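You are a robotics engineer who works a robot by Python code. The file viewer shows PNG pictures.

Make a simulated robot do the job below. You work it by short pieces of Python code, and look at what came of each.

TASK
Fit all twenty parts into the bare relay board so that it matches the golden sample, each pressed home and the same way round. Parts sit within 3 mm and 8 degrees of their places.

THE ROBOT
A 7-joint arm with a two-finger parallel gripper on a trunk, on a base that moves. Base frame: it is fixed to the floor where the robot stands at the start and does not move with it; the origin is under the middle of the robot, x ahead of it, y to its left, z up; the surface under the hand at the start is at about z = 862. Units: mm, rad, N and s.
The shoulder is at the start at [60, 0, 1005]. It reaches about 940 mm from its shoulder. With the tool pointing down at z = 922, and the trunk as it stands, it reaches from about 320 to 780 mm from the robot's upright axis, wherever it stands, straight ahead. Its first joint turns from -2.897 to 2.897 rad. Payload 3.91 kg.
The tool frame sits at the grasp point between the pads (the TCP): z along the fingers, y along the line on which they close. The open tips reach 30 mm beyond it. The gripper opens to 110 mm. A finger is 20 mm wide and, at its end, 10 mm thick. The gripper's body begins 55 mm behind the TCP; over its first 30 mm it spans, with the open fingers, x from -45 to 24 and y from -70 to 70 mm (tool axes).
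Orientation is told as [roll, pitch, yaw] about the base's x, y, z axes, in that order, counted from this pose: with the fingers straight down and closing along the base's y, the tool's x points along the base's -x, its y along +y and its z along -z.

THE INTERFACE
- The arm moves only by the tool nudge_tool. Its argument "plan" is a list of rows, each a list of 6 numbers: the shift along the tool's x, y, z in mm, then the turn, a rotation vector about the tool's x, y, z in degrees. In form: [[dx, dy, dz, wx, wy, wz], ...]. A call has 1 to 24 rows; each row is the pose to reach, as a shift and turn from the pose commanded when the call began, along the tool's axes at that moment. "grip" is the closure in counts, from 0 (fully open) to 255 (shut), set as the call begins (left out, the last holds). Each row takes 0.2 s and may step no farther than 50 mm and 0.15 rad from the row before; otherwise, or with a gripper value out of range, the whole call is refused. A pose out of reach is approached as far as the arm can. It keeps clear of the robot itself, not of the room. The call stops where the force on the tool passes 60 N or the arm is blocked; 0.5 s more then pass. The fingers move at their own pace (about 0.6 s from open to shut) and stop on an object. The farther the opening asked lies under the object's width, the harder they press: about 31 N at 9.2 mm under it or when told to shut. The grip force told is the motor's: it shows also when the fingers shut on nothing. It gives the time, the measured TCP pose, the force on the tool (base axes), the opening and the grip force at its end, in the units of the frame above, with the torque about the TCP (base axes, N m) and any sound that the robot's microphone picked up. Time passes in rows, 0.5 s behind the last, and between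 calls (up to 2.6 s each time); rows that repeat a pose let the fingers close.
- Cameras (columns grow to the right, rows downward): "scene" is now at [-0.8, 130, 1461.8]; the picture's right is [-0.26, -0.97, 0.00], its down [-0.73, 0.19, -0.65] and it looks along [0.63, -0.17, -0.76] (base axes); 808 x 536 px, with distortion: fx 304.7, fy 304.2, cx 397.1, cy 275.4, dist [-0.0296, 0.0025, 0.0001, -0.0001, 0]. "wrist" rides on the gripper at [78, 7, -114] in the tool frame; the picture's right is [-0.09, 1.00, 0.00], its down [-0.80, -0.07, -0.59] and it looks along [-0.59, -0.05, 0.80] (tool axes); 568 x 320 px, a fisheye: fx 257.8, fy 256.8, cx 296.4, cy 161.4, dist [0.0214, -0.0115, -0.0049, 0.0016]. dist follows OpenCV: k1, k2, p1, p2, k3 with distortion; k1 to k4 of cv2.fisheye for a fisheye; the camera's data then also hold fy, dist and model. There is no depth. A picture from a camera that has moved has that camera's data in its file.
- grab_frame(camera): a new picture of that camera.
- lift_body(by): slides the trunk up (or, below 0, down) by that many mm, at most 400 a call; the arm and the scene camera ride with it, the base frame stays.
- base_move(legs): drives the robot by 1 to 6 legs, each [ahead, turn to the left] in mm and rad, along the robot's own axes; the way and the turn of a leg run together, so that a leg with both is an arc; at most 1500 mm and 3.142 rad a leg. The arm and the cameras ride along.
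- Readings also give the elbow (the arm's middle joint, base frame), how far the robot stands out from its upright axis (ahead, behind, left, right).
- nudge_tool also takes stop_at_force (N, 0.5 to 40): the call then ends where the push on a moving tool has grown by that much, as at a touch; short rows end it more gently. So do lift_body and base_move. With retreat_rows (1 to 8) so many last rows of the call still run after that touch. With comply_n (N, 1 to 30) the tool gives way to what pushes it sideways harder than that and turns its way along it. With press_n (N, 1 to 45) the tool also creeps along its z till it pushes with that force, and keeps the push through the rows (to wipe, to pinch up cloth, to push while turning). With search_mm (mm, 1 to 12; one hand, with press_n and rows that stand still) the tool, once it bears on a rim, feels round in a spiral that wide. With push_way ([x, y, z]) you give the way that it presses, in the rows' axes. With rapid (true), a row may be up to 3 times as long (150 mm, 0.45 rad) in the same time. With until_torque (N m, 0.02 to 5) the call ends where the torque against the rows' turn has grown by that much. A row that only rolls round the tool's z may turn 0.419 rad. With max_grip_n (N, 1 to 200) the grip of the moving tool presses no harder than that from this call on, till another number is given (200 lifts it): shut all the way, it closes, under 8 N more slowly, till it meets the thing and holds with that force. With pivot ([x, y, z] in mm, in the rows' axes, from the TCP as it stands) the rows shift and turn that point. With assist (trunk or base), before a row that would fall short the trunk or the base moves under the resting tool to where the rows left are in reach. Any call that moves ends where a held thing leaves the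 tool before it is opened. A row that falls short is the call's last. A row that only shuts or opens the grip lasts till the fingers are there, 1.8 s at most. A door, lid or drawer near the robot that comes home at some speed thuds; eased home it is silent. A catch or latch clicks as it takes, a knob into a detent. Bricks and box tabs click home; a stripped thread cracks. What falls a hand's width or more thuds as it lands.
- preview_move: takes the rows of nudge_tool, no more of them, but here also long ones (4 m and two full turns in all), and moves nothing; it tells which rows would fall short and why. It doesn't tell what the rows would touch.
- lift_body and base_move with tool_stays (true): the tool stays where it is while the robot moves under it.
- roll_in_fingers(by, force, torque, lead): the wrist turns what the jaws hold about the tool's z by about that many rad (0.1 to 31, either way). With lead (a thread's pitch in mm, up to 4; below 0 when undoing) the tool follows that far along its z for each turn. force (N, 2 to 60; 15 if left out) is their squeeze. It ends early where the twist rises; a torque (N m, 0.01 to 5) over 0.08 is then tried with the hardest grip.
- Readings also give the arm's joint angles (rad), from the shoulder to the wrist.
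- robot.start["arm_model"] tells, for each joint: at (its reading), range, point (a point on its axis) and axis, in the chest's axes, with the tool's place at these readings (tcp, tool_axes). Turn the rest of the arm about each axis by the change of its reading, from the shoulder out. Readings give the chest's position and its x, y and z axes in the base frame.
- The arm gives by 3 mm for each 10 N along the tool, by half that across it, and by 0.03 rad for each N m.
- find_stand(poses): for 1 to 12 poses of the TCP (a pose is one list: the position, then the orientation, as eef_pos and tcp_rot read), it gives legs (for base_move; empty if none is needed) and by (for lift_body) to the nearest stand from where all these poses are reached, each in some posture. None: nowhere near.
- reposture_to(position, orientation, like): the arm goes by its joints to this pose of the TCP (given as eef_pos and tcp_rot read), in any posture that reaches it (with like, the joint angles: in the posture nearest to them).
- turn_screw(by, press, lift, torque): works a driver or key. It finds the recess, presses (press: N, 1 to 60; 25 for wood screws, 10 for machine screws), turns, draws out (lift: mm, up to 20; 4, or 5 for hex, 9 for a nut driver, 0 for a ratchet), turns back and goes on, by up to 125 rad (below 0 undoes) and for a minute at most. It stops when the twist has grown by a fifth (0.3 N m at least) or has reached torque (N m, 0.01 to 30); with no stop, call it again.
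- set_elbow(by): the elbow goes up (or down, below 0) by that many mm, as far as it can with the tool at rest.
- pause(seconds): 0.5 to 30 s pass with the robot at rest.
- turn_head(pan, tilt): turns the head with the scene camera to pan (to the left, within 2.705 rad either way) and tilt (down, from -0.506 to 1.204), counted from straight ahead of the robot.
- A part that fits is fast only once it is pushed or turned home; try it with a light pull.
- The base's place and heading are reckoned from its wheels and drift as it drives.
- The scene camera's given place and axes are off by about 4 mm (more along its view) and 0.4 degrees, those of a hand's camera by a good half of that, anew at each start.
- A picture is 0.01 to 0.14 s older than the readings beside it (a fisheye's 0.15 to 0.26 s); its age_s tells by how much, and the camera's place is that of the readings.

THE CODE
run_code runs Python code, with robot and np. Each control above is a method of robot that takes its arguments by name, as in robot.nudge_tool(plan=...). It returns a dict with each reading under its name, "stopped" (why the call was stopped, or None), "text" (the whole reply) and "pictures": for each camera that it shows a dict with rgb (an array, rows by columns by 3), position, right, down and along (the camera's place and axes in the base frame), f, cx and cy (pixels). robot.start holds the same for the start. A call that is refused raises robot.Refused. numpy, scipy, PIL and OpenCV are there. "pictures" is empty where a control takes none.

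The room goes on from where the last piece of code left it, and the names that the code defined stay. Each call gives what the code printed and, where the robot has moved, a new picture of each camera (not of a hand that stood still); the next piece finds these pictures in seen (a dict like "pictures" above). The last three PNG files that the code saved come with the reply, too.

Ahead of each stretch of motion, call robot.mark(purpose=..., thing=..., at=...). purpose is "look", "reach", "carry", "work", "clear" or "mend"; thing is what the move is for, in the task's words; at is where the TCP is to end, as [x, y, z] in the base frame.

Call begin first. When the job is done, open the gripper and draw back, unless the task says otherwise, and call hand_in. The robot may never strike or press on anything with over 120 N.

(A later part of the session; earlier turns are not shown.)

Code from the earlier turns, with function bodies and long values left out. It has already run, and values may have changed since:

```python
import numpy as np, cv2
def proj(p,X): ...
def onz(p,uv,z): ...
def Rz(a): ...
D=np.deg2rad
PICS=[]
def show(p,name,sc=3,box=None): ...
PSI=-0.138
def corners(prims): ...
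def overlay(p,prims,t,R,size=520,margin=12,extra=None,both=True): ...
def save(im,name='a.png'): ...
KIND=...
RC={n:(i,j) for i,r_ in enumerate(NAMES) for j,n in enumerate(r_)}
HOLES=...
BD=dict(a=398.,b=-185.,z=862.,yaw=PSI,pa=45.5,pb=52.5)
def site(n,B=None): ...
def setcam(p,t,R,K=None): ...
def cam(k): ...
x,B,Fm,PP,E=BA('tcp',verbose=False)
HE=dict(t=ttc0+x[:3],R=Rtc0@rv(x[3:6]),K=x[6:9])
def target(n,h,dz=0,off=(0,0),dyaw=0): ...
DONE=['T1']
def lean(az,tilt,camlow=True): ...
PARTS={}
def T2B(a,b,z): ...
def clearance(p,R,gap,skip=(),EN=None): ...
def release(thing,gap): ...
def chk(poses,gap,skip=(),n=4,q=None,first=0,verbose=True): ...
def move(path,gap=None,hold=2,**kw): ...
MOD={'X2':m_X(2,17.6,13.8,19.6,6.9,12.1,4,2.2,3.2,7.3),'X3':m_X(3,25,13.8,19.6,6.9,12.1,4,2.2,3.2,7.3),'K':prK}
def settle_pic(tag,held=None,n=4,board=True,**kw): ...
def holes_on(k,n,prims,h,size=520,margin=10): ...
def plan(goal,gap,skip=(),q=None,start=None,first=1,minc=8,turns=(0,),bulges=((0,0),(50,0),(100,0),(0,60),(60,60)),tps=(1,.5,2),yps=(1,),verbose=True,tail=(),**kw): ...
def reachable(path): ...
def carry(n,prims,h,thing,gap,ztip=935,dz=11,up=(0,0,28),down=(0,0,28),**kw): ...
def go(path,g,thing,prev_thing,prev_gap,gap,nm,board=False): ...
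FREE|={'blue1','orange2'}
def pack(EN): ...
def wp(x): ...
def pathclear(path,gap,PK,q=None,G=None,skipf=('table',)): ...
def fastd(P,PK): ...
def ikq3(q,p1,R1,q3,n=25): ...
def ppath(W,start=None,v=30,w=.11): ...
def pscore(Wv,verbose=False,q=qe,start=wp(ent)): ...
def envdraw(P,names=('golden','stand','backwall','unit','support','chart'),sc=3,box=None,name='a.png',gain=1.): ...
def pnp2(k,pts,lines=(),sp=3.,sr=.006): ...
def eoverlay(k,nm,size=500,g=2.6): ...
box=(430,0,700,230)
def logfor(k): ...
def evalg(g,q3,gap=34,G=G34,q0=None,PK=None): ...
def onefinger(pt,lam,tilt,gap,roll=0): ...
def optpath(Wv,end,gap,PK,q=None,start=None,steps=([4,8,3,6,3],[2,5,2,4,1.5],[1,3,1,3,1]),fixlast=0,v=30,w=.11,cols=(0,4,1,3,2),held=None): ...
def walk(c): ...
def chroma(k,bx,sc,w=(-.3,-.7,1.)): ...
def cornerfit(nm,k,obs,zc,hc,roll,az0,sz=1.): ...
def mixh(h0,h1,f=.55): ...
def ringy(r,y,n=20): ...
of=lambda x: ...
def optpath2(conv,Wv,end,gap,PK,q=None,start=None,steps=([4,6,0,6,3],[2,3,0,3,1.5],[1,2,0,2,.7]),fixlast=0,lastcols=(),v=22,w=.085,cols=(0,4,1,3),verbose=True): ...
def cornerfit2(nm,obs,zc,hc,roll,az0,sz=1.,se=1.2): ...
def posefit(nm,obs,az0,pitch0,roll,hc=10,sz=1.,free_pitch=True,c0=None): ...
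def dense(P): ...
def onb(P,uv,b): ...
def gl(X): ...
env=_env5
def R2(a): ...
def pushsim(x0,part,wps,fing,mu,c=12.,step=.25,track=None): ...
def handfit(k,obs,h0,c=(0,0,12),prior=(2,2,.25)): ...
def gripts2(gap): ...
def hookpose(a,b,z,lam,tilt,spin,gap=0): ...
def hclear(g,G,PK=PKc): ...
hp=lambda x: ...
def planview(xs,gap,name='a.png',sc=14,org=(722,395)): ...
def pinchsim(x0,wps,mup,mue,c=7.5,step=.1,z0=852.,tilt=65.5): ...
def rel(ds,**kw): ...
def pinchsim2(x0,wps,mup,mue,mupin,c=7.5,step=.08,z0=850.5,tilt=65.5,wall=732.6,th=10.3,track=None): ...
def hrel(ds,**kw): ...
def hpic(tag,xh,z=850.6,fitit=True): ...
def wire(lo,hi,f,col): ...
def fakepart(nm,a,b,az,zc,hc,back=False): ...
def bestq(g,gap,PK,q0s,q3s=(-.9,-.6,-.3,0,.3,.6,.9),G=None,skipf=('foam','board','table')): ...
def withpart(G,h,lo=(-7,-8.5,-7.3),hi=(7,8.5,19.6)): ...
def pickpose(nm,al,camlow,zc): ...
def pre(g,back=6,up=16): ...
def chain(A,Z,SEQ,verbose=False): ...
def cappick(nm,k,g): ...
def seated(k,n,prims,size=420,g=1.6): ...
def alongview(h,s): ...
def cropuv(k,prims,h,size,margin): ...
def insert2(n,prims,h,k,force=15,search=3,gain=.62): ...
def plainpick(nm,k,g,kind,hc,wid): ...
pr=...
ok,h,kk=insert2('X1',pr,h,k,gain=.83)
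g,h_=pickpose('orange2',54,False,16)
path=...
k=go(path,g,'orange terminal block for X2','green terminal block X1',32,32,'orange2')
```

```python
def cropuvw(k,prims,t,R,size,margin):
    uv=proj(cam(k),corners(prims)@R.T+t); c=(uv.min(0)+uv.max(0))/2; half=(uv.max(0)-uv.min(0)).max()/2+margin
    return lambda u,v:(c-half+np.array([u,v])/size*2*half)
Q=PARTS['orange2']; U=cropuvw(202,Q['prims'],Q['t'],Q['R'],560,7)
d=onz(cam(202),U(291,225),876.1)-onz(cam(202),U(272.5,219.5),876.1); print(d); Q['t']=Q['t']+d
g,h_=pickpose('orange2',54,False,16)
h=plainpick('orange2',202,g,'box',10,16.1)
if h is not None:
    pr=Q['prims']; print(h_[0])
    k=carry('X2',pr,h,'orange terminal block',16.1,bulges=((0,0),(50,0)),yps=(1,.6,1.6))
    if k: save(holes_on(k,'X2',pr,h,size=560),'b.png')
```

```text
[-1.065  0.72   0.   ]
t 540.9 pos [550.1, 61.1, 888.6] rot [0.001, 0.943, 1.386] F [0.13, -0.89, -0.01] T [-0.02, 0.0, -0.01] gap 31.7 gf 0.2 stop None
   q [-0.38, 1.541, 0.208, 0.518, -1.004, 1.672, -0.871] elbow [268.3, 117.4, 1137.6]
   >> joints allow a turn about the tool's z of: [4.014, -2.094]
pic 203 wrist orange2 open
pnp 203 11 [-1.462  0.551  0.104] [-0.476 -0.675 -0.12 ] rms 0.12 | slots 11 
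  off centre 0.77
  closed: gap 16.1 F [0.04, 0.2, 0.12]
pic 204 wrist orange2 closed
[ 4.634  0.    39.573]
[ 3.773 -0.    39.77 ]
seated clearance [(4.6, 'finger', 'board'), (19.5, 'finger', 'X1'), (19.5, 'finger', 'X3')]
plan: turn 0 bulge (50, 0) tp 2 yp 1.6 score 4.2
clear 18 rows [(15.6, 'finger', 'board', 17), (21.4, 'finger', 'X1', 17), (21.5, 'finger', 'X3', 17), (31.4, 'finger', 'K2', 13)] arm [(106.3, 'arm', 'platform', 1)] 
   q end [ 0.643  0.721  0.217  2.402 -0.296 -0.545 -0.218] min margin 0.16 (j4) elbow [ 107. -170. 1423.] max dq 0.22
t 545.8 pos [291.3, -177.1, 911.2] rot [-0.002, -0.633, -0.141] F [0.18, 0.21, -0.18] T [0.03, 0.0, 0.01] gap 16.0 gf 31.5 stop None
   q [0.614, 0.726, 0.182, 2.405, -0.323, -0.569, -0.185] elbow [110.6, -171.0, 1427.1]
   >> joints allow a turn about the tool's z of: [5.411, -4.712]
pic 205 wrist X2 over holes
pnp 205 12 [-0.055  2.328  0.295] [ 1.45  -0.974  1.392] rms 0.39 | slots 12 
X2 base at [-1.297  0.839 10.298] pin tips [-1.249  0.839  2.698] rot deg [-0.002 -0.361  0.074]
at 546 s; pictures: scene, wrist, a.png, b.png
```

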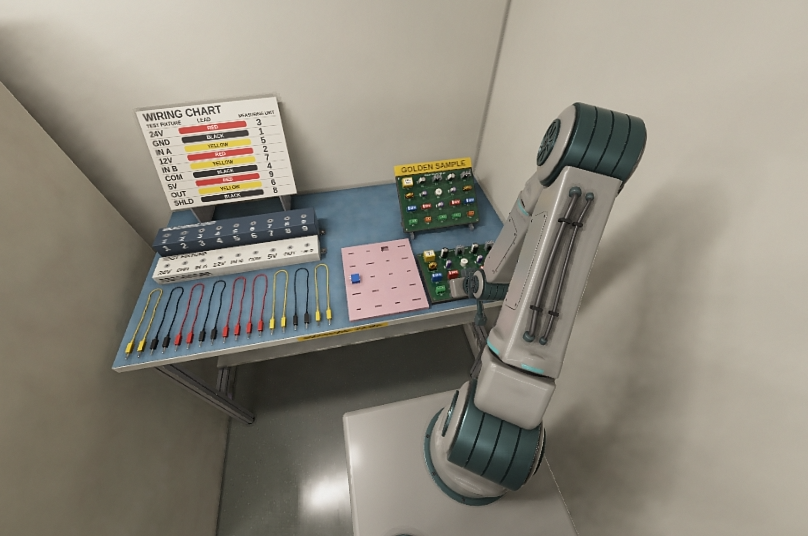

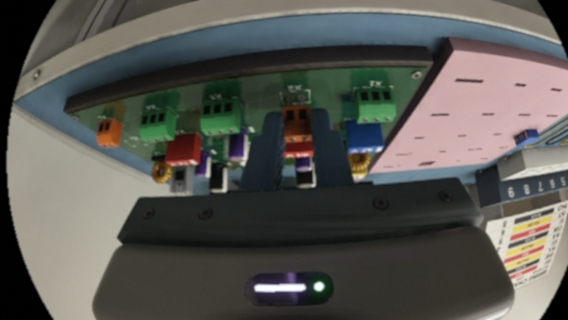

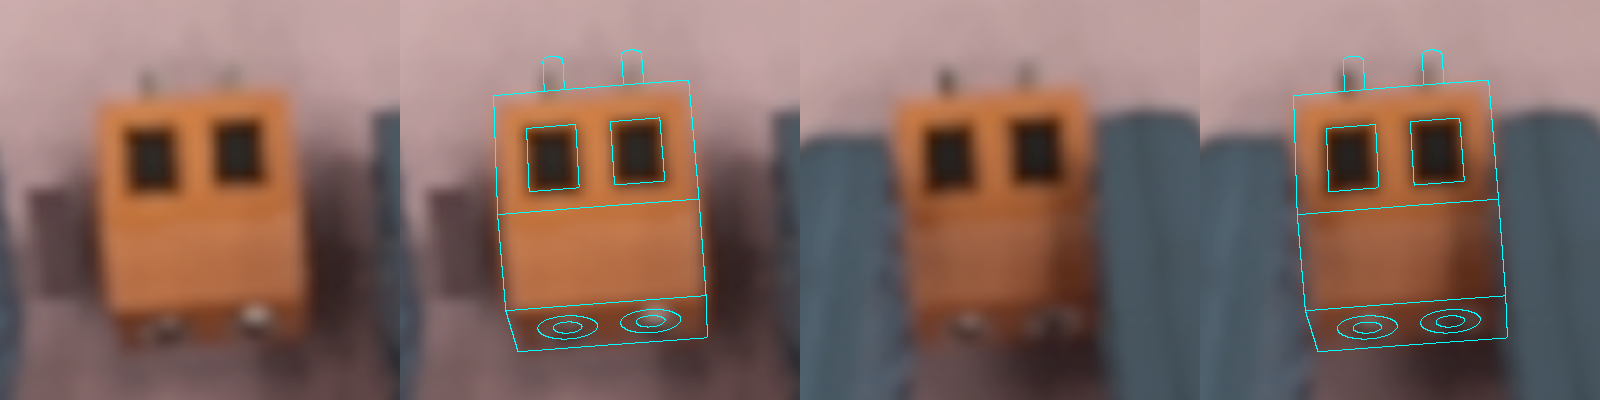

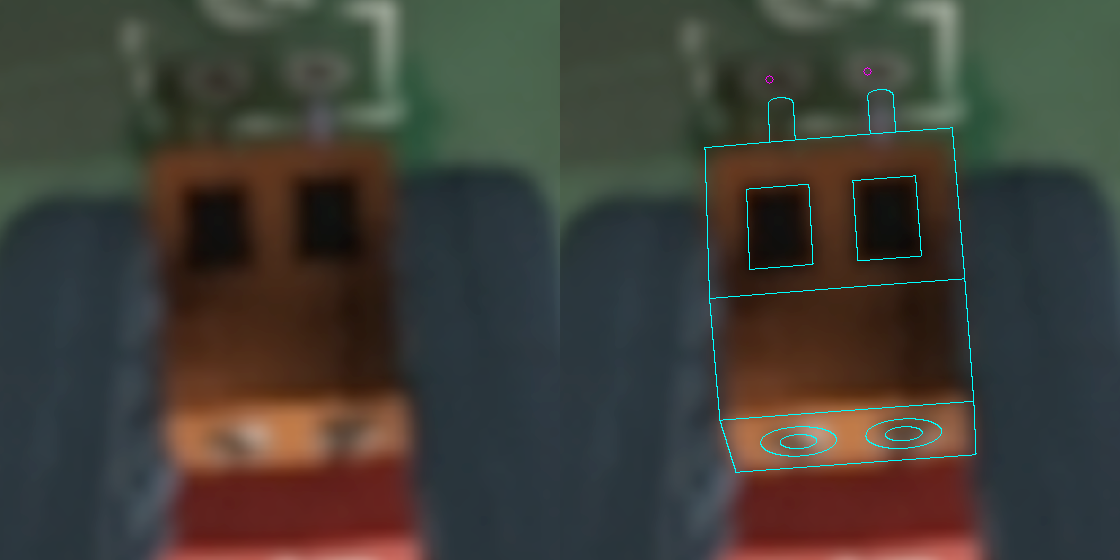

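```python
E[k][:3]+=Rz(PSI)@[0,-.5,0]
ok,h,kk=insert2('X2',pr,h,k,gain=.62)
print(ok)
if ok: DONE.append('X2')
```

```text
X2 base at [-1.294  0.339 10.298] pin tips [-1.246  0.339  2.698] rot deg [-0.002 -0.361  0.074]
  lowered: [0.9, -0.2, 1.2] stopped in row 6: 
pic 206 wrist X2 touch
X2 base at [ 0.034 -0.519  5.446] pin tips [ 0.017 -0.511 -2.154] rot deg [0.064 0.13  0.118]
  press 3.1 s F [-0.87, 0.47, 7.31] gap 16.0 ['the tool went since the first touch: [-0.6, 0.1, -5.7]', 'heard: snap'] stopped in row 5: it sank and bears again, or is held from two sides; the commanded pose is now the measured one
pic 207 wrist X2 pressed
X2 base at [ 0.366  0.147 -0.527] pin tips [ 0.546  0.195 -8.125] rot deg [ 0.355 -1.354  0.515]
True
at 551 s; pictures: scene, wrist, a.png
```

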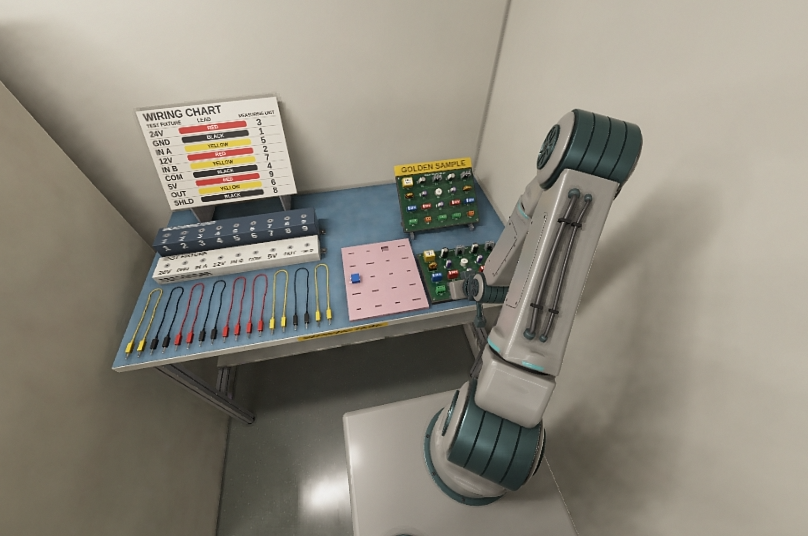

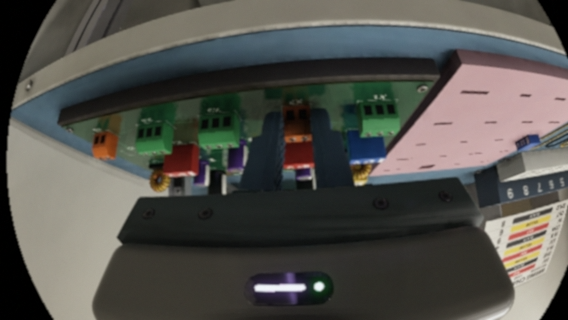

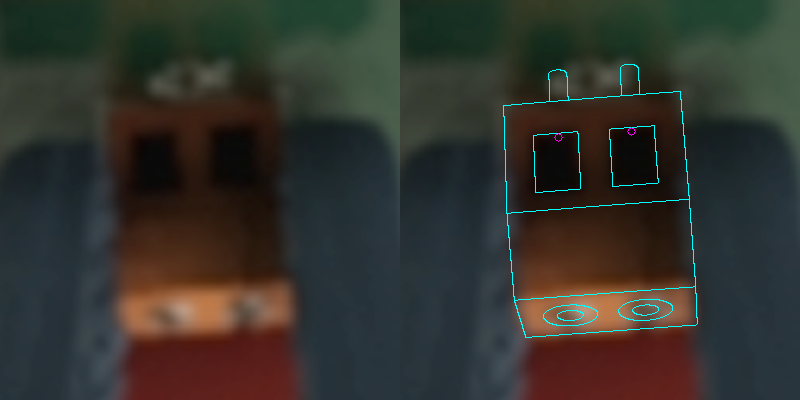

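```python
res={}
for name,(al,cl,zc,t1s,t2s) in dict(low=(47.5,True,19,(0,),(0,)),high=(57,False,19,(0,),(-1,1))).items():
    print('=====',name)
    g,h_=pickpose('blue1',al,cl,zc)
    path=plan(pre(g,6,14),37,('blue1','X2'),up=(0,0,32),down=(0,0,14),ztip=925,tail=[g],turns=t1s,bulges=((0,0),(50,0),(0,50)),yps=(1,.6,1.6))
    o=pathclear(path+[g],37,pack(env(('blue1','X2'))),skipf=('foam','board','table')); print(sorted(x[0] for x in o)[:4],min(x[1] for x in o),o[-1][2].round(2))
    qq=o[-1][2]; FREE.discard('blue1')
    p2=plan(target('K4',h_,11),28,q=qq,start=g,up=(0,0,28),down=(0,0,30),ztip=940,tail=[target('K4',h_)],turns=t2s,bulges=((0,0),(50,0),(-40,0)),yps=(1,.6,1.6))
    o=pathclear(p2+[target('K4',h_)],28,pack(env()),q=qq,skipf=('foam','table')); print(sorted(x[0] for x in o)[:5],min(x[1] for x in o),o[-1][2].round(2))
    print('seated',[c for c in clearance(*target('K4',h_),36) if c[2]!='table'][:4])
    res[name]=(path,p2,g); print(reachable(path+[g]+p2+[target('K4',h_)]))
    FREE.add('blue1')
```

```text
===== low
plan: turn 0 bulge (50, 0) tp 2 yp 1 score 3.8
clear 13 rows [(15.5, 'finger', 'foam', 12), (22.4, 'finger', 'X1', 1), (22.6, 'finger', 'L1', 4), (24.9, 'finger', 'K2', 2)] arm [(35.4, 'arm', 'rightwall', 8)] 
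   q end [ 0.833  1.639  1.331  1.679 -0.94   0.784 -1.069] min margin 0.16 (j4) elbow [ 147. -272. 1127.] max dq 0.18
[(14.0, 'finger', 'X3'), (22.4, 'finger', 'X1'), (22.6, 'finger', 'L1'), (24.9, 'finger', 'K2')] 0.15689464292025468 [ 0.82  1.67  1.32  1.67 -0.97  0.78 -1.07]
plan: turn 0 bulge (50, 0) tp 1 yp 1 score 4.2
clear 18 rows [(11.2, 'finger', 'L2', 17), (13.5, 'finger', 'K3', 17), (16.5, 'finger', 'board', 17), (19.6, 'finger', 'C4', 17)] arm [(62.4, 'arm', 'rightwall', 17)] 
   q end [ 0.629  1.44   0.629  0.696 -0.835  1.874 -0.188] min margin 0.13 (j6) elbow [ 193. -228. 1181.] max dq 0.17
[(4.2, 'finger', 'L2'), (11.2, 'finger', 'L2'), (16.3, 'finger', 'K3'), (25.3, 'finger', 'L2'), (29.3, 'finger', 'L2')] 0.13442651938349726 [ 0.62  1.46  0.62  0.68 -0.84  1.86 -0.19]
seated [(5.5, 'finger', 'board'), (6.3, 'finger', 'L2'), (9.5, 'finger', 'K3'), (11.7, 'finger', 'C4')]
True
===== high
plan: turn 0 bulge (0, 50) tp 0.5 yp 0.6 score 4.0
clear 18 rows [(15.5, 'finger', 'foam', 17), (19.8, 'finger', 'X1', 1), (27.8, 'finger', 'table', 17), (31.8, 'finger', 'K1', 3)] arm [(67.4, 'arm', 'L1', 17)] 
   q end [0.2   1.068 0.156 1.645 1.127 0.984 0.546] min margin 0.16 (j4) elbow [ 236.  -91. 1313.] max dq 0.19
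[(14.6, 'finger', 'X3'), (18.4, 'body', 'foam'), (19.8, 'finger', 'X1'), (23.4, 'finger', 'X1')] 0.159826873212205 [0.18 1.1  0.14 1.63 1.15 0.98 0.52]
plan: turn -1 bulge (50, 0) tp 1 yp 1.6 score 3.9
clear 18 rows [(13.5, 'finger', 'K3', 17), (15.8, 'finger', 'L2', 17), (19.1, 'finger', 'board', 17), (23.2, 'finger', 'C4', 17)] arm [(62.6, 'arm', 'rightwall', 17)] 
   q end [ 0.106  1.373 -0.859  0.963  0.531  1.551  2.386] min margin 0.46 (j6) elbow [ 263.  -99. 1213.] max dq 0.14
[(8.1, 'finger', 'board'), (13.5, 'finger', 'K3'), (18.6, 'finger', 'K3'), (26.2, 'finger', 'L2'), (26.4, 'finger', 'L2')] 0.4561988907919068 [ 0.11  1.39 -0.85  0.95  0.54  1.54  2.39]
seated [(8.1, 'finger', 'board'), (9.5, 'finger', 'K3'), (10.9, 'finger', 'L2'), (15.3, 'finger', 'C4')]
True
at 551 s; pictures: scene, wrist
```

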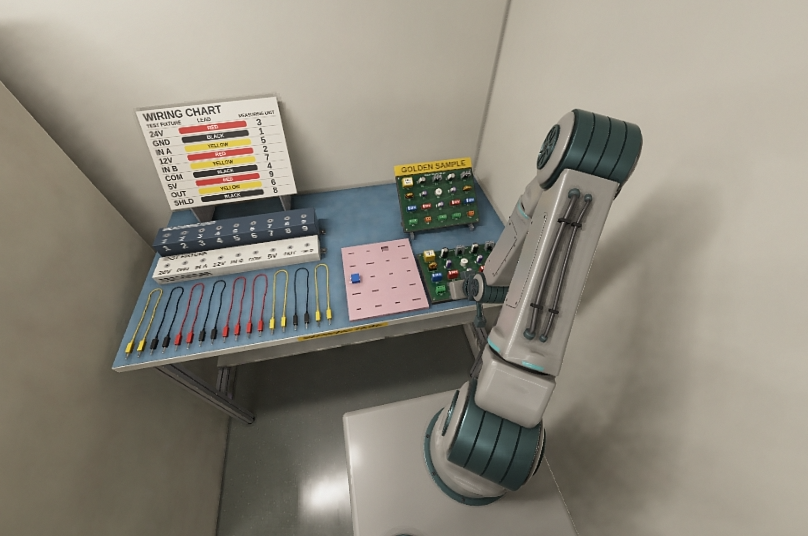

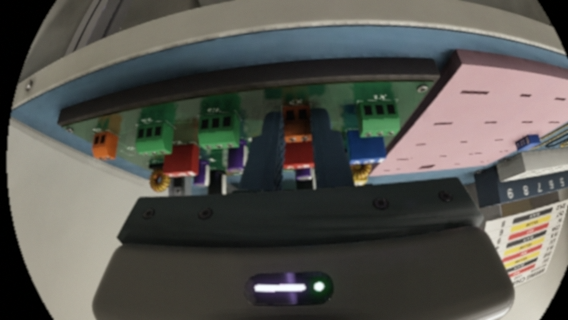

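```python
path,p2,g=res['high']; plan.c=chk(path,37,('blue1','X2'),first=1)
k=go(path,g,'blue relay for K4','orange terminal block X2',36,36,'blue1')
if k:
    Q=PARTS['blue1']; save(overlay(cam(k),Q['prims'],Q['t'],Q['R'],size=560,margin=7),'a.png')
```

```text
clear 18 rows [(15.5, 'finger', 'foam', 17), (19.8, 'finger', 'X1', 1), (27.8, 'finger', 'table', 17), (31.8, 'finger', 'K1', 3)] arm [(67.4, 'arm', 'L1', 17)] 
   q end [0.2   1.068 0.156 1.645 1.127 0.984 0.546] min margin 0.16 (j4) elbow [ 236.  -91. 1313.] max dq 0.19
released: gap 35.9 F [0.4, -0.2, -0.1] []
t 556.2 pos [447.3, 72.0, 901.0] rot [0.001, 0.992, -1.729] F [-0.07, 0.12, -0.51] T [0.0, -0.03, 0.01] gap 35.9 gf 0.1 stop None
   q [0.188, 1.066, 0.143, 1.649, 1.143, 0.984, 0.536] elbow [235.5, -89.6, 1313.1]
   >> joints allow a turn about the tool's z of: [2.443, -5.061]
pic 208 wrist blue1 pre
pnp 208 3 [-2.18  -0.281  0.816] [0.151 0.634 2.052] rms 0.22 | slots 3
at 556 s; pictures: scene, wrist, a.png
```

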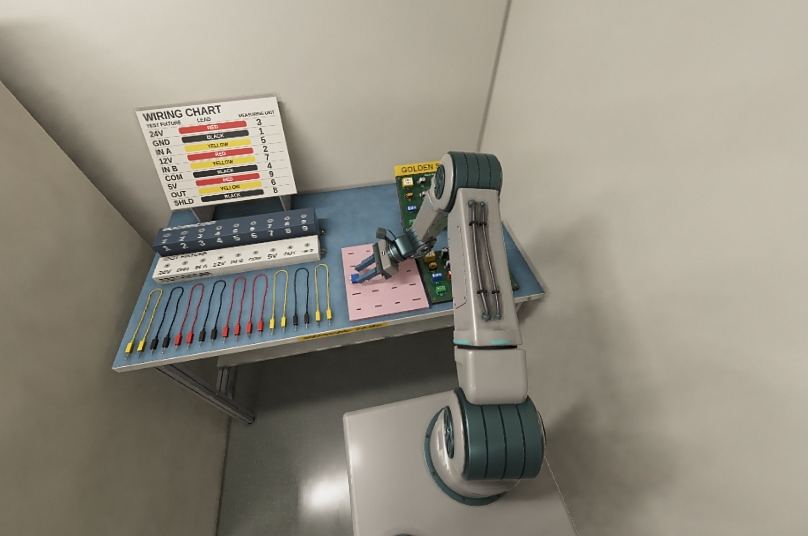

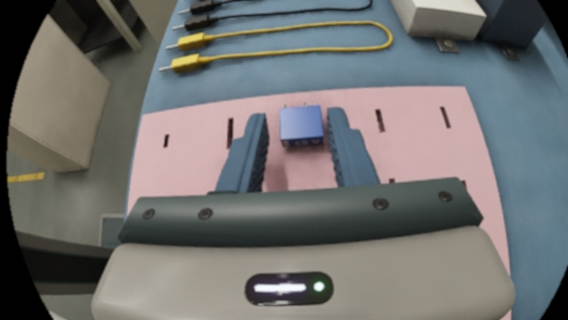

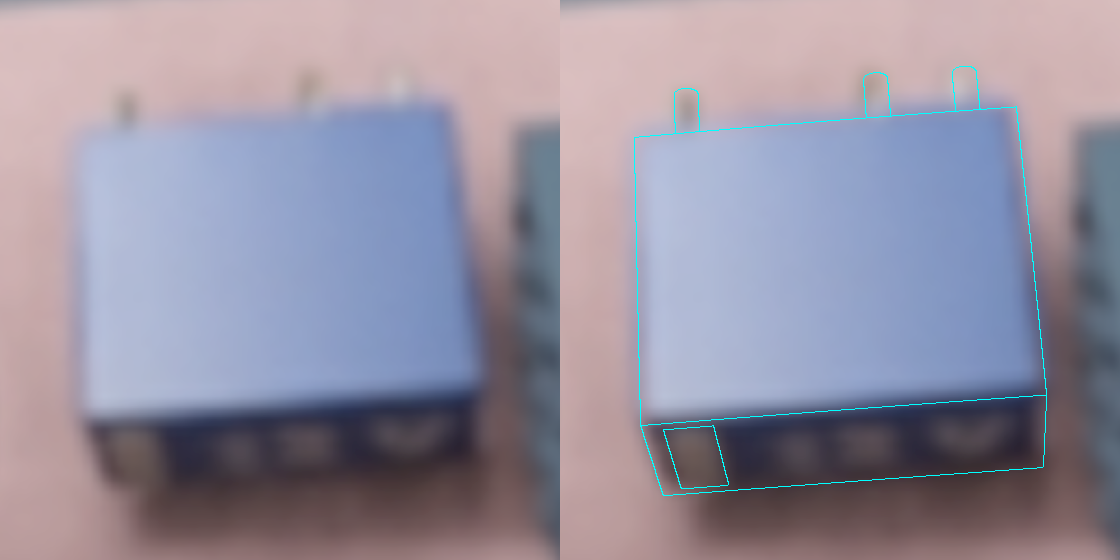

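```python
Q=PARTS['blue1']; Q['t']=Q['t']+Rz(PSI)@[-.15,.25,0]
g,h_=pickpose('blue1',57,False,19)
h=plainpick('blue1',208,g,'box',12,28)
if h is not None:
    pr=Q['prims']; print(h_[0])
    k=carry('K4',pr,h,'blue relay',28,ztip=940,down=(0,0,30),turns=(-1,),bulges=((0,0),(50,0)),yps=(1,1.6))
    if k: save(holes_on(k,'K4',pr,h,size=560),'b.png')
```

```text
t 557.5 pos [447.8, 75.9, 887.9] rot [0.003, 0.995, -1.715] F [-0.28, -0.02, 0.23] T [0.0, -0.02, 0.01] gap 35.9 gf 0.1 stop None
   q [0.183, 1.105, 0.148, 1.625, 1.145, 0.977, 0.522] elbow [242.0, -88.3, 1300.2]
   >> joints allow a turn about the tool's z of: [2.443, -5.061]
pic 209 wrist blue1 open
pnp 209 3 [ 0.131  0.325 -0.171] [ 0.023 -0.037  0.296] rms 0.20 | slots 3 
  off centre 0.03
  closed: gap 27.9 F [-0.33, 0.19, 0.14]
pic 210 wrist blue1 closed
[ 5.118  0.    42.976]
[ 4.374  0.    43.32 ]
seated clearance [(8.2, 'finger', 'board'), (10.6, 'finger', 'L2'), (13.5, 'finger', 'K3')]
plan: turn -1 bulge (50, 0) tp 1 yp 1.6 score 3.9
clear 18 rows [(13.5, 'finger', 'K3', 17), (16.6, 'finger', 'L2', 17), (19.2, 'finger', 'board', 17), (23.7, 'finger', 'C4', 17)] arm [(62.8, 'arm', 'rightwall', 17)] 
   q end [ 0.103  1.369 -0.858  0.973  0.529  1.544  2.382] min margin 0.46 (j6) elbow [ 264.  -98. 1214.] max dq 0.14
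t 562.3 pos [353.6, -341.8, 915.1] rot [-0.001, -0.574, 3.005] F [0.43, -0.09, -0.47] T [-0.01, 0.02, -0.01] gap 27.9 gf 31.4 stop None
   q [0.106, 1.367, -0.846, 0.974, 0.52, 1.538, 2.386] elbow [262.2, -100.7, 1218.2]
   >> joints allow a turn about the tool's z of: [0.698, -5.934]
pic 211 wrist K4 over holes
pnp 211 2 [0.152 0.215 0.529] [ 1.594  0.06  -0.504] rms 0.15 | slots 2 
K4 base at [ 0.463  0.559 10.202] pin tips [0.474 0.577 2.602] rot deg [ 0.138 -0.084  0.255]
at 562 s; pictures: scene, wrist, a.png, b.png
```

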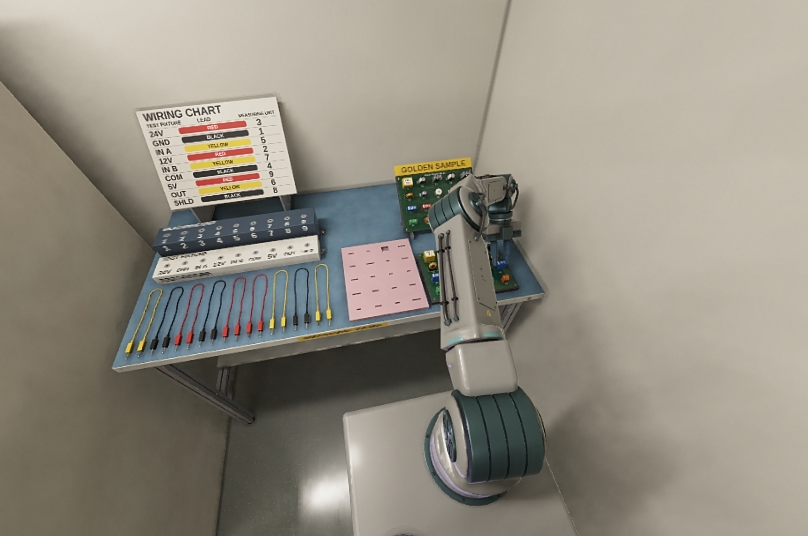

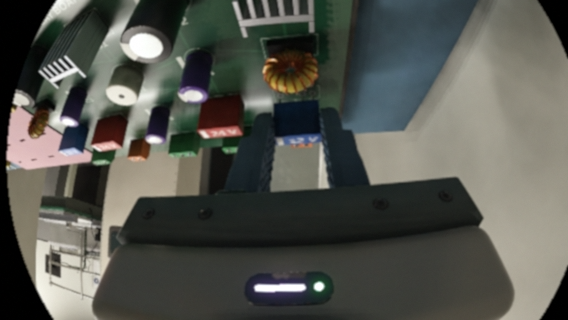

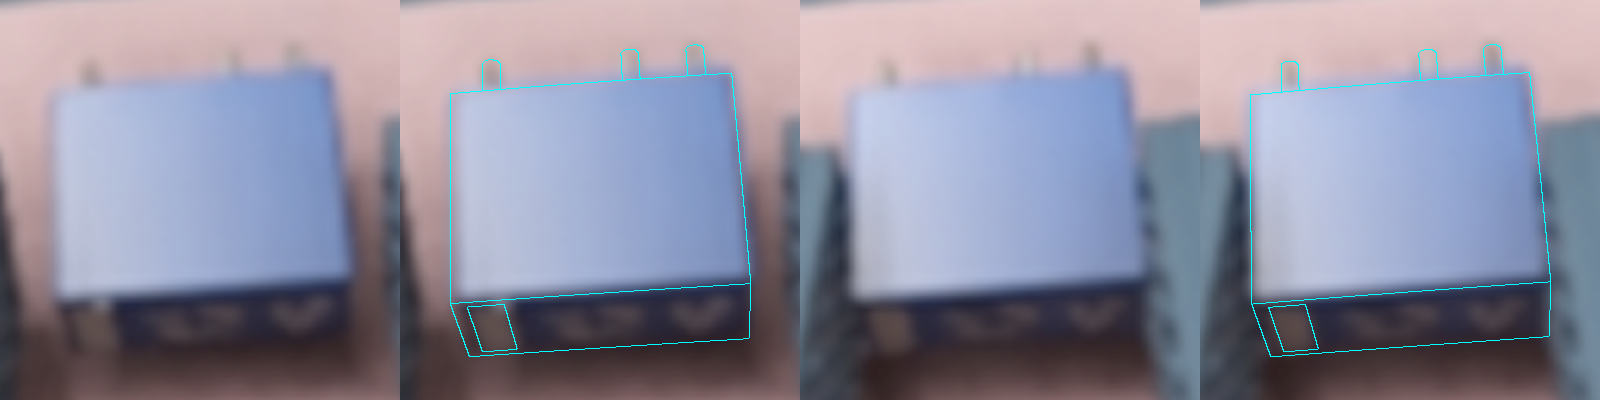

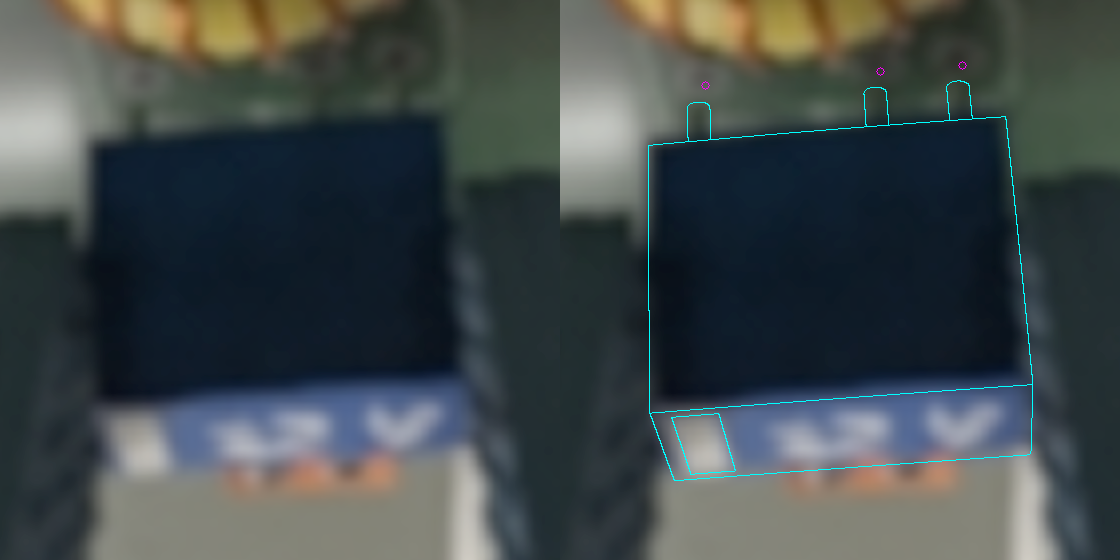

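```python
P=cam(k); b=(30,0,350,170); sc=5
im=cv2.resize(P['rgb'][b[1]:b[3],b[0]:b[2]],None,fx=sc,fy=sc,interpolation=cv2.INTER_CUBIC); im=np.clip((im/255.)**.8*255,0,255).astype(np.uint8)
HT=dict(B1=15.5,C4=24,C5=24,C3=24,C2=31.6,K3=24.4,K2=24.4,K1=24.4)
for n,z in HT.items():
    u=proj(P,(site(n)+[0,0,z])[None])[0]; print(n,((u-b[:2]+.5)*sc).round()); cv2.drawMarker(im,tuple(((u-b[:2]+.5)*sc).astype(int)),(255,0,0),cv2.MARKER_CROSS,14,1)
    if n[0]=='K':
        for s1,s2 in((-1,-1),(-1,1),(1,1),(1,-1)):
            u=proj(P,(site(n)+Rz(BD['yaw'])@[6.3*s1,14.4*s2,z])[None])[0]; cv2.circle(im,tuple(((u-b[:2]+.5)*sc).astype(int)),2,(0,255,255),-1)
save(im,'a.png'); print(HOLES[KIND['K4']])
```

```text
B1 [459. 482.]
C4 [814. 470.]
C5 [627. 699.]
C3 [193. 604.]
C2 [576. 224.]
K3 [952. 665.]
K2 [381. 734.]
K1 [203. 761.]
[(0, 11), (0, -4), (0, -11)]
at 562 s; pictures: a.png
```

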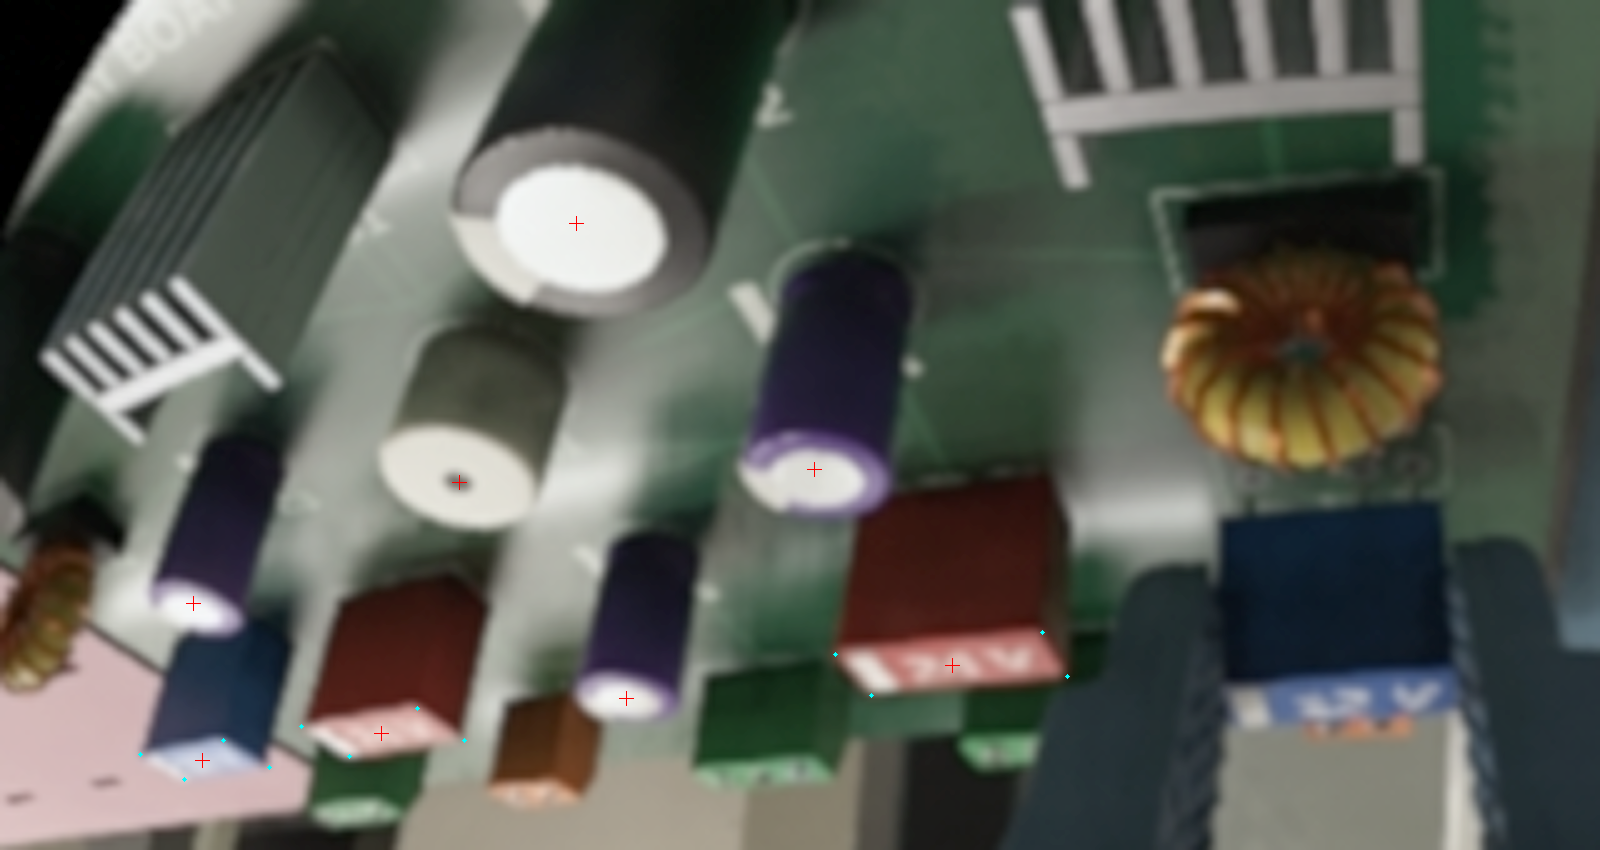

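```python
E[k][:3]+=Rz(PSI)@[-.5,-.2,.3]
h=(h[0]+np.array([.15,0,.25]),h[1])
ok,h,kk=insert2('K4',pr,h,k,gain=.7)
print(ok)
if ok: DONE.append('K4')
```

```text
K4 base at [-0.046  0.357 10.21 ] pin tips [-0.035  0.375  2.61 ] rot deg [ 0.138 -0.084  0.255]
  lowered: [0.1, -1.4, -1.3] stopped in row 6: 
pic 212 wrist K4 touch
K4 base at [-0.883 -1.134  6.692] pin tips [-0.9   -1.123 -0.908] rot deg [ 0.083  0.128 -0.253]
  press 4.7 s F [-0.71, 1.38, 7.41] gap 27.9 ['the tool went since the first touch: [0.8, 0.5, -5.9]', 'heard: snap'] stopped in row 5: it sank and bears again, or is held from two sides; the commanded pose is now the measured one
pic 213 wrist K4 pressed
K4 base at [ 0.606 -0.845  0.181] pin tips [ 0.395 -0.857 -7.416] rot deg [-0.089  1.594  0.042]
True
at 569 s; pictures: scene, wrist, a.png
```

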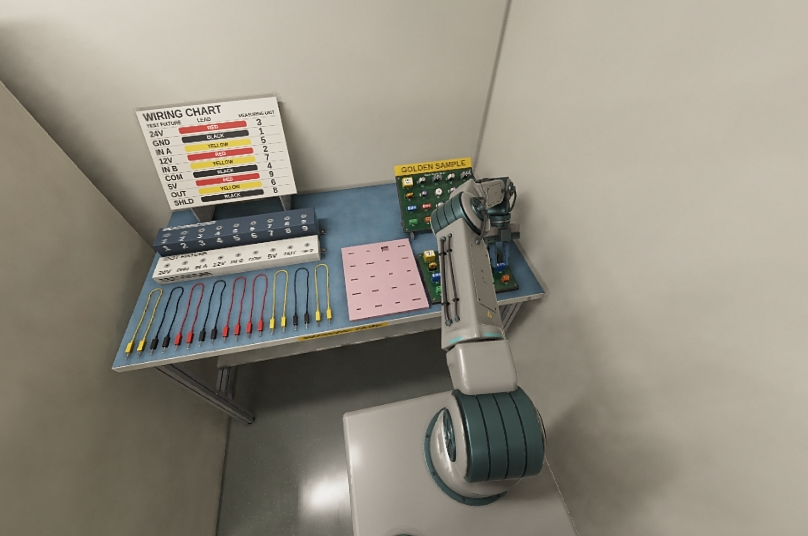

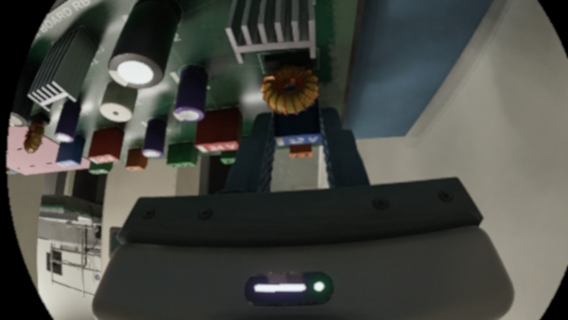

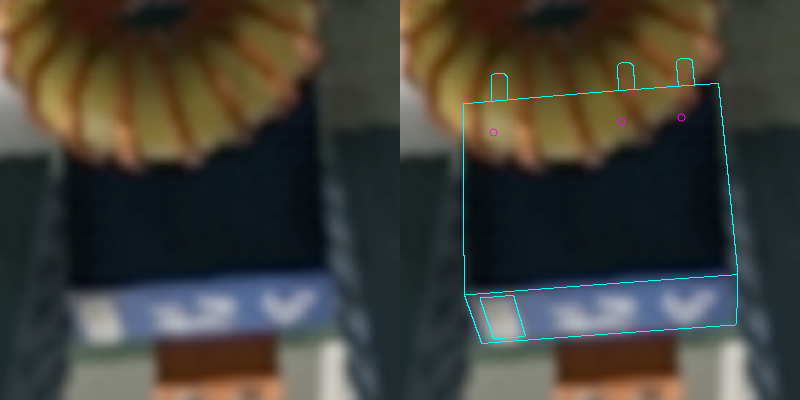

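```python
Rv=lean(0,D(4),True); gv=(T2B(412,-185,1010),Rv)
path=plan(gv,36,('K4',),up=(0,0,36),down=(0,-10,-8),bulges=((0,0),),tps=(1,))
C=dict(PICS[213]); C=setcam(C,gv[0]+gv[1]@HE['t'],gv[1]@HE['R'],HE['K'])
print({n:proj(C,(site(n)+[0,0,24])[None])[0].round().tolist() for n in('T1','U1','U2','K1','C5','X1','X3','X5')})
if plan.c>3 and chk.mar>.03 and reachable(path):
    release('blue relay K4',36)
    robot.mark(purpose='clear',thing='finished relay board',at=list(gv[0]))
    move(path,hold=3); k=settle_pic('board finished',board=False,n=16)
    show(PICS[k],'a.png',sc=4,box=(90,0,500,200))
```

```text
plan: turn 0 bulge (0, 0) tp 1 yp 1 score 1.5
clear 7 rows [(44.3, 'finger', 'L2', 1), (44.9, 'finger', 'K3', 1), (50.6, 'finger', 'C4', 1), (66.1, 'body', 'rightwall', 1)] arm [(70.2, 'arm', 'rightwall', 1)] 
   q end [-0.202  0.896 -0.851  1.61   0.708  1.046  2.273] min margin 0.42 (j6) elbow [ 217.   12. 1380.] max dq 0.16
{'T1': [176.0, 27.0], 'U1': [291.0, 8.0], 'U2': [410.0, 7.0], 'K1': [200.0, 111.0], 'C5': [300.0, 100.0], 'X1': [211.0, 145.0], 'X3': [303.0, 138.0], 'X5': [396.0, 132.0]}
released: gap 35.9 F [-0.3, -0.8, 0.2] []
t 571.7 pos [382.1, -241.8, 1010.6] rot [-0.001, -0.071, 3.008] F [0.14, 0.05, -0.09] T [0.01, 0.03, -0.02] gap 35.9 gf 0.1 stop None
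   q [-0.19, 0.892, -0.833, 1.602, 0.693, 1.044, 2.281] elbow [215.5, 7.1, 1383.2]
   >> joints allow a turn about the tool's z of: [0.873, -6.283]
pic 214 wrist board finished
pnp 214 16 [0.049 0.34  0.176] [-0.19  -1.307  1.846] rms 0.10 | slots 16
at 572 s; pictures: scene, wrist, a.png
```

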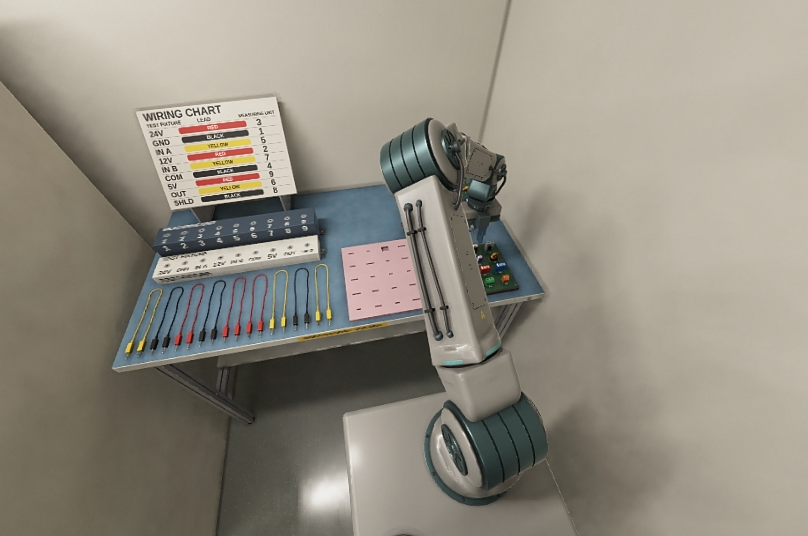

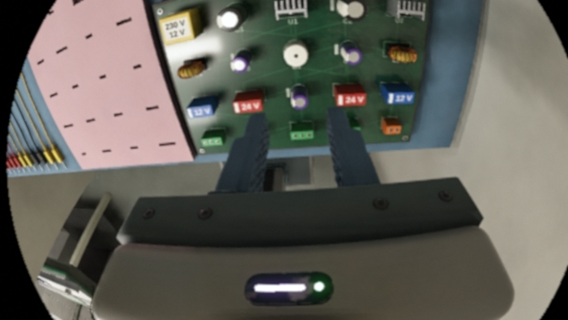

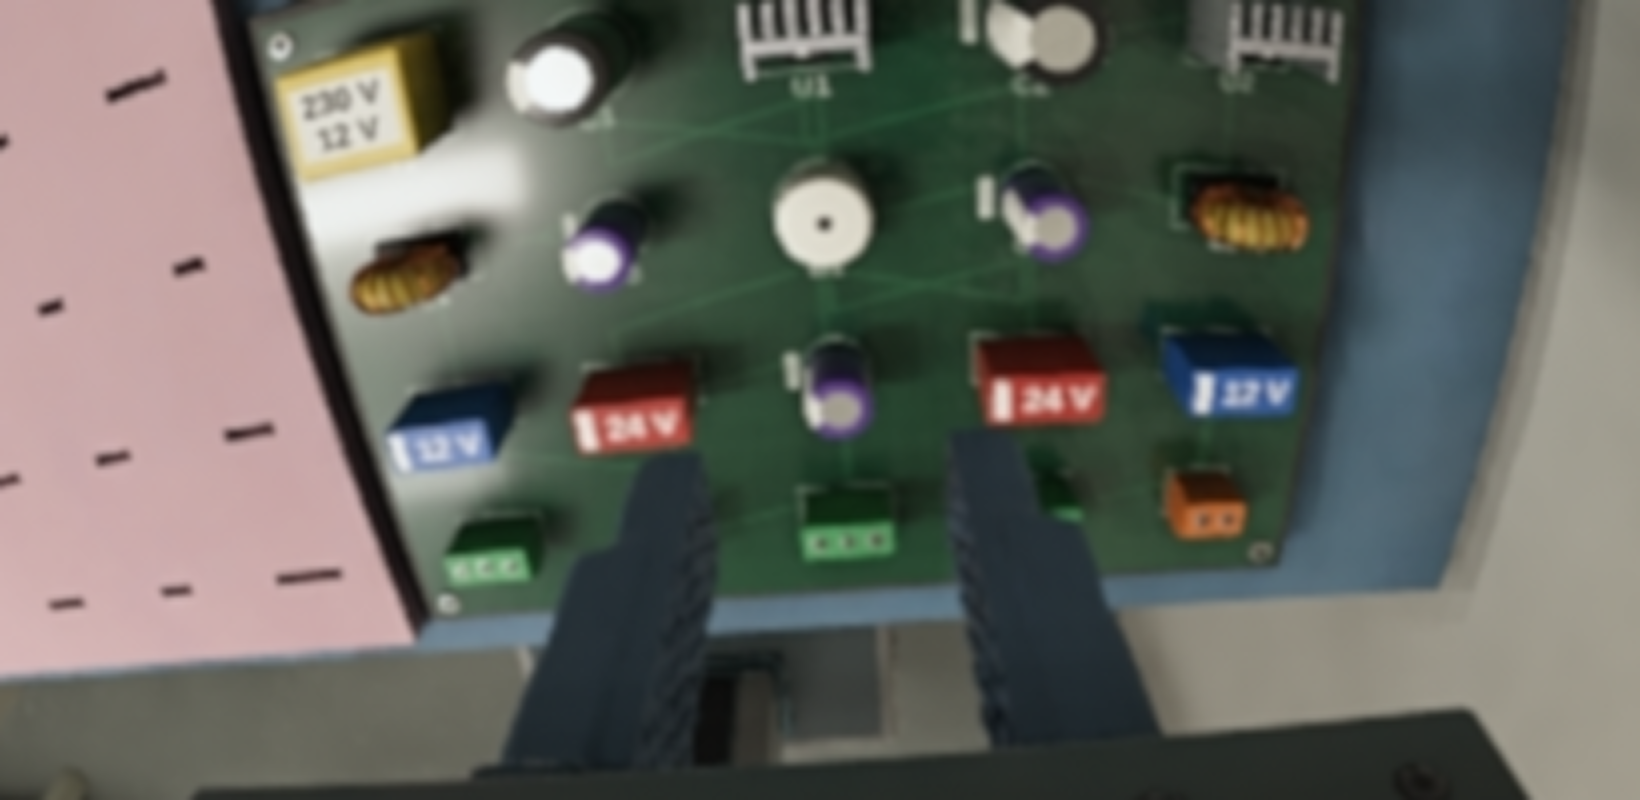

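```python
print(MOD.keys(),KIND)
best=[]
cg=T2B(660,-165,950)
for kk_,p in enumerate(PICS):
    if p['cam']=='wrist':
        C=cam(kk_); us=proj(C,np.array([T2B(608,-61,915),T2B(608,-270,915),T2B(708,-61,1010),T2B(708,-270,1010)])); d=C['position']-cg
        nrm=Rz(PSI)@np.array([-.66,0,.75])
        if ((us[:,0]>20)&(us[:,0]<548)&(us[:,1]>0)&(us[:,1]<190)).all() and d@nrm>0: best.append((round(np.linalg.norm(d)),kk_,p['tag'],round(d@nrm/np.linalg.norm(d),2)))
print(sorted(best)[:8])
```

```text
dict_keys(['X2', 'X3', 'K', 'CS', 'CB', 'L', 'U']) {'T1': 'T', 'C1': 'CB', 'C2': 'CB', 'U1': 'U', 'U2': 'U', 'L1': 'L', 'L2': 'L', 'C3': 'CS', 'C4': 'CS', 'C5': 'CS', 'B1': 'B', 'K1': 'K', 'K2': 'K', 'K3': 'K', 'K4': 'K', 'X1': 'X3', 'X3': 'X3', 'X4': 'X3', 'X2': 'X2', 'X5': 'X2'}
[(273, 2, 'golden', np.float64(1.0))]
at 572 s; pictures: none, as the robot has not moved
```

```python
C=cam(2); us=proj(C,np.array([T2B(590,-30,890),T2B(590,-300,890),T2B(745,-30,1030),T2B(745,-300,1030)])); print(us.round())
b=(max(0,int(us[:,0].min())-15),max(0,int(us[:,1].min())-15),min(568,int(us[:,0].max())+15),min(320,int(us[:,1].max())+15))
show(PICS[2],'a.png',sc=5,box=b)
def prims_of(n):
    kd=KIND[n]
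    if kd in MOD: return MOD[kd]
    return [box([0,0,12],[26,32,24],1)] if kd=='T' else None
tiles=[]
for n in RC:
    pm=prims_of(n)
    if pm is None: tiles.append(np.zeros((260,260,3),np.uint8)); continue
    kk_=214 if n not in('X2','X4') else (205 if n=='X4' else 211)
    P=dict(cam(kk_)); P['rgb']=np.clip((P['rgb']/255.)**.75*255*1.1,0,255).astype(np.uint8)
    try: im=overlay(P,pm,site(n),Rz(BD['yaw']),size=260,margin=4,both=False)
    except Exception as e: print(n,e); im=np.zeros((260,260,3),np.uint8)
    im=np.ascontiguousarray(im); cv2.putText(im,n,(4,18),0,.6,(255,255,0),2); tiles.append(im)
order=sorted(range(20),key=lambda i:RC[list(RC)[i]]); tiles=[tiles[i] for i in order]
save(np.vstack([np.hstack(tiles[5*r:5*r+5]) for r in range(4)]),'b.png')
```

```text
[[418. -12.]
 [174.   7.]
 [422. 167.]
 [197. 182.]]
at 572 s; pictures: a.png, b.png
```

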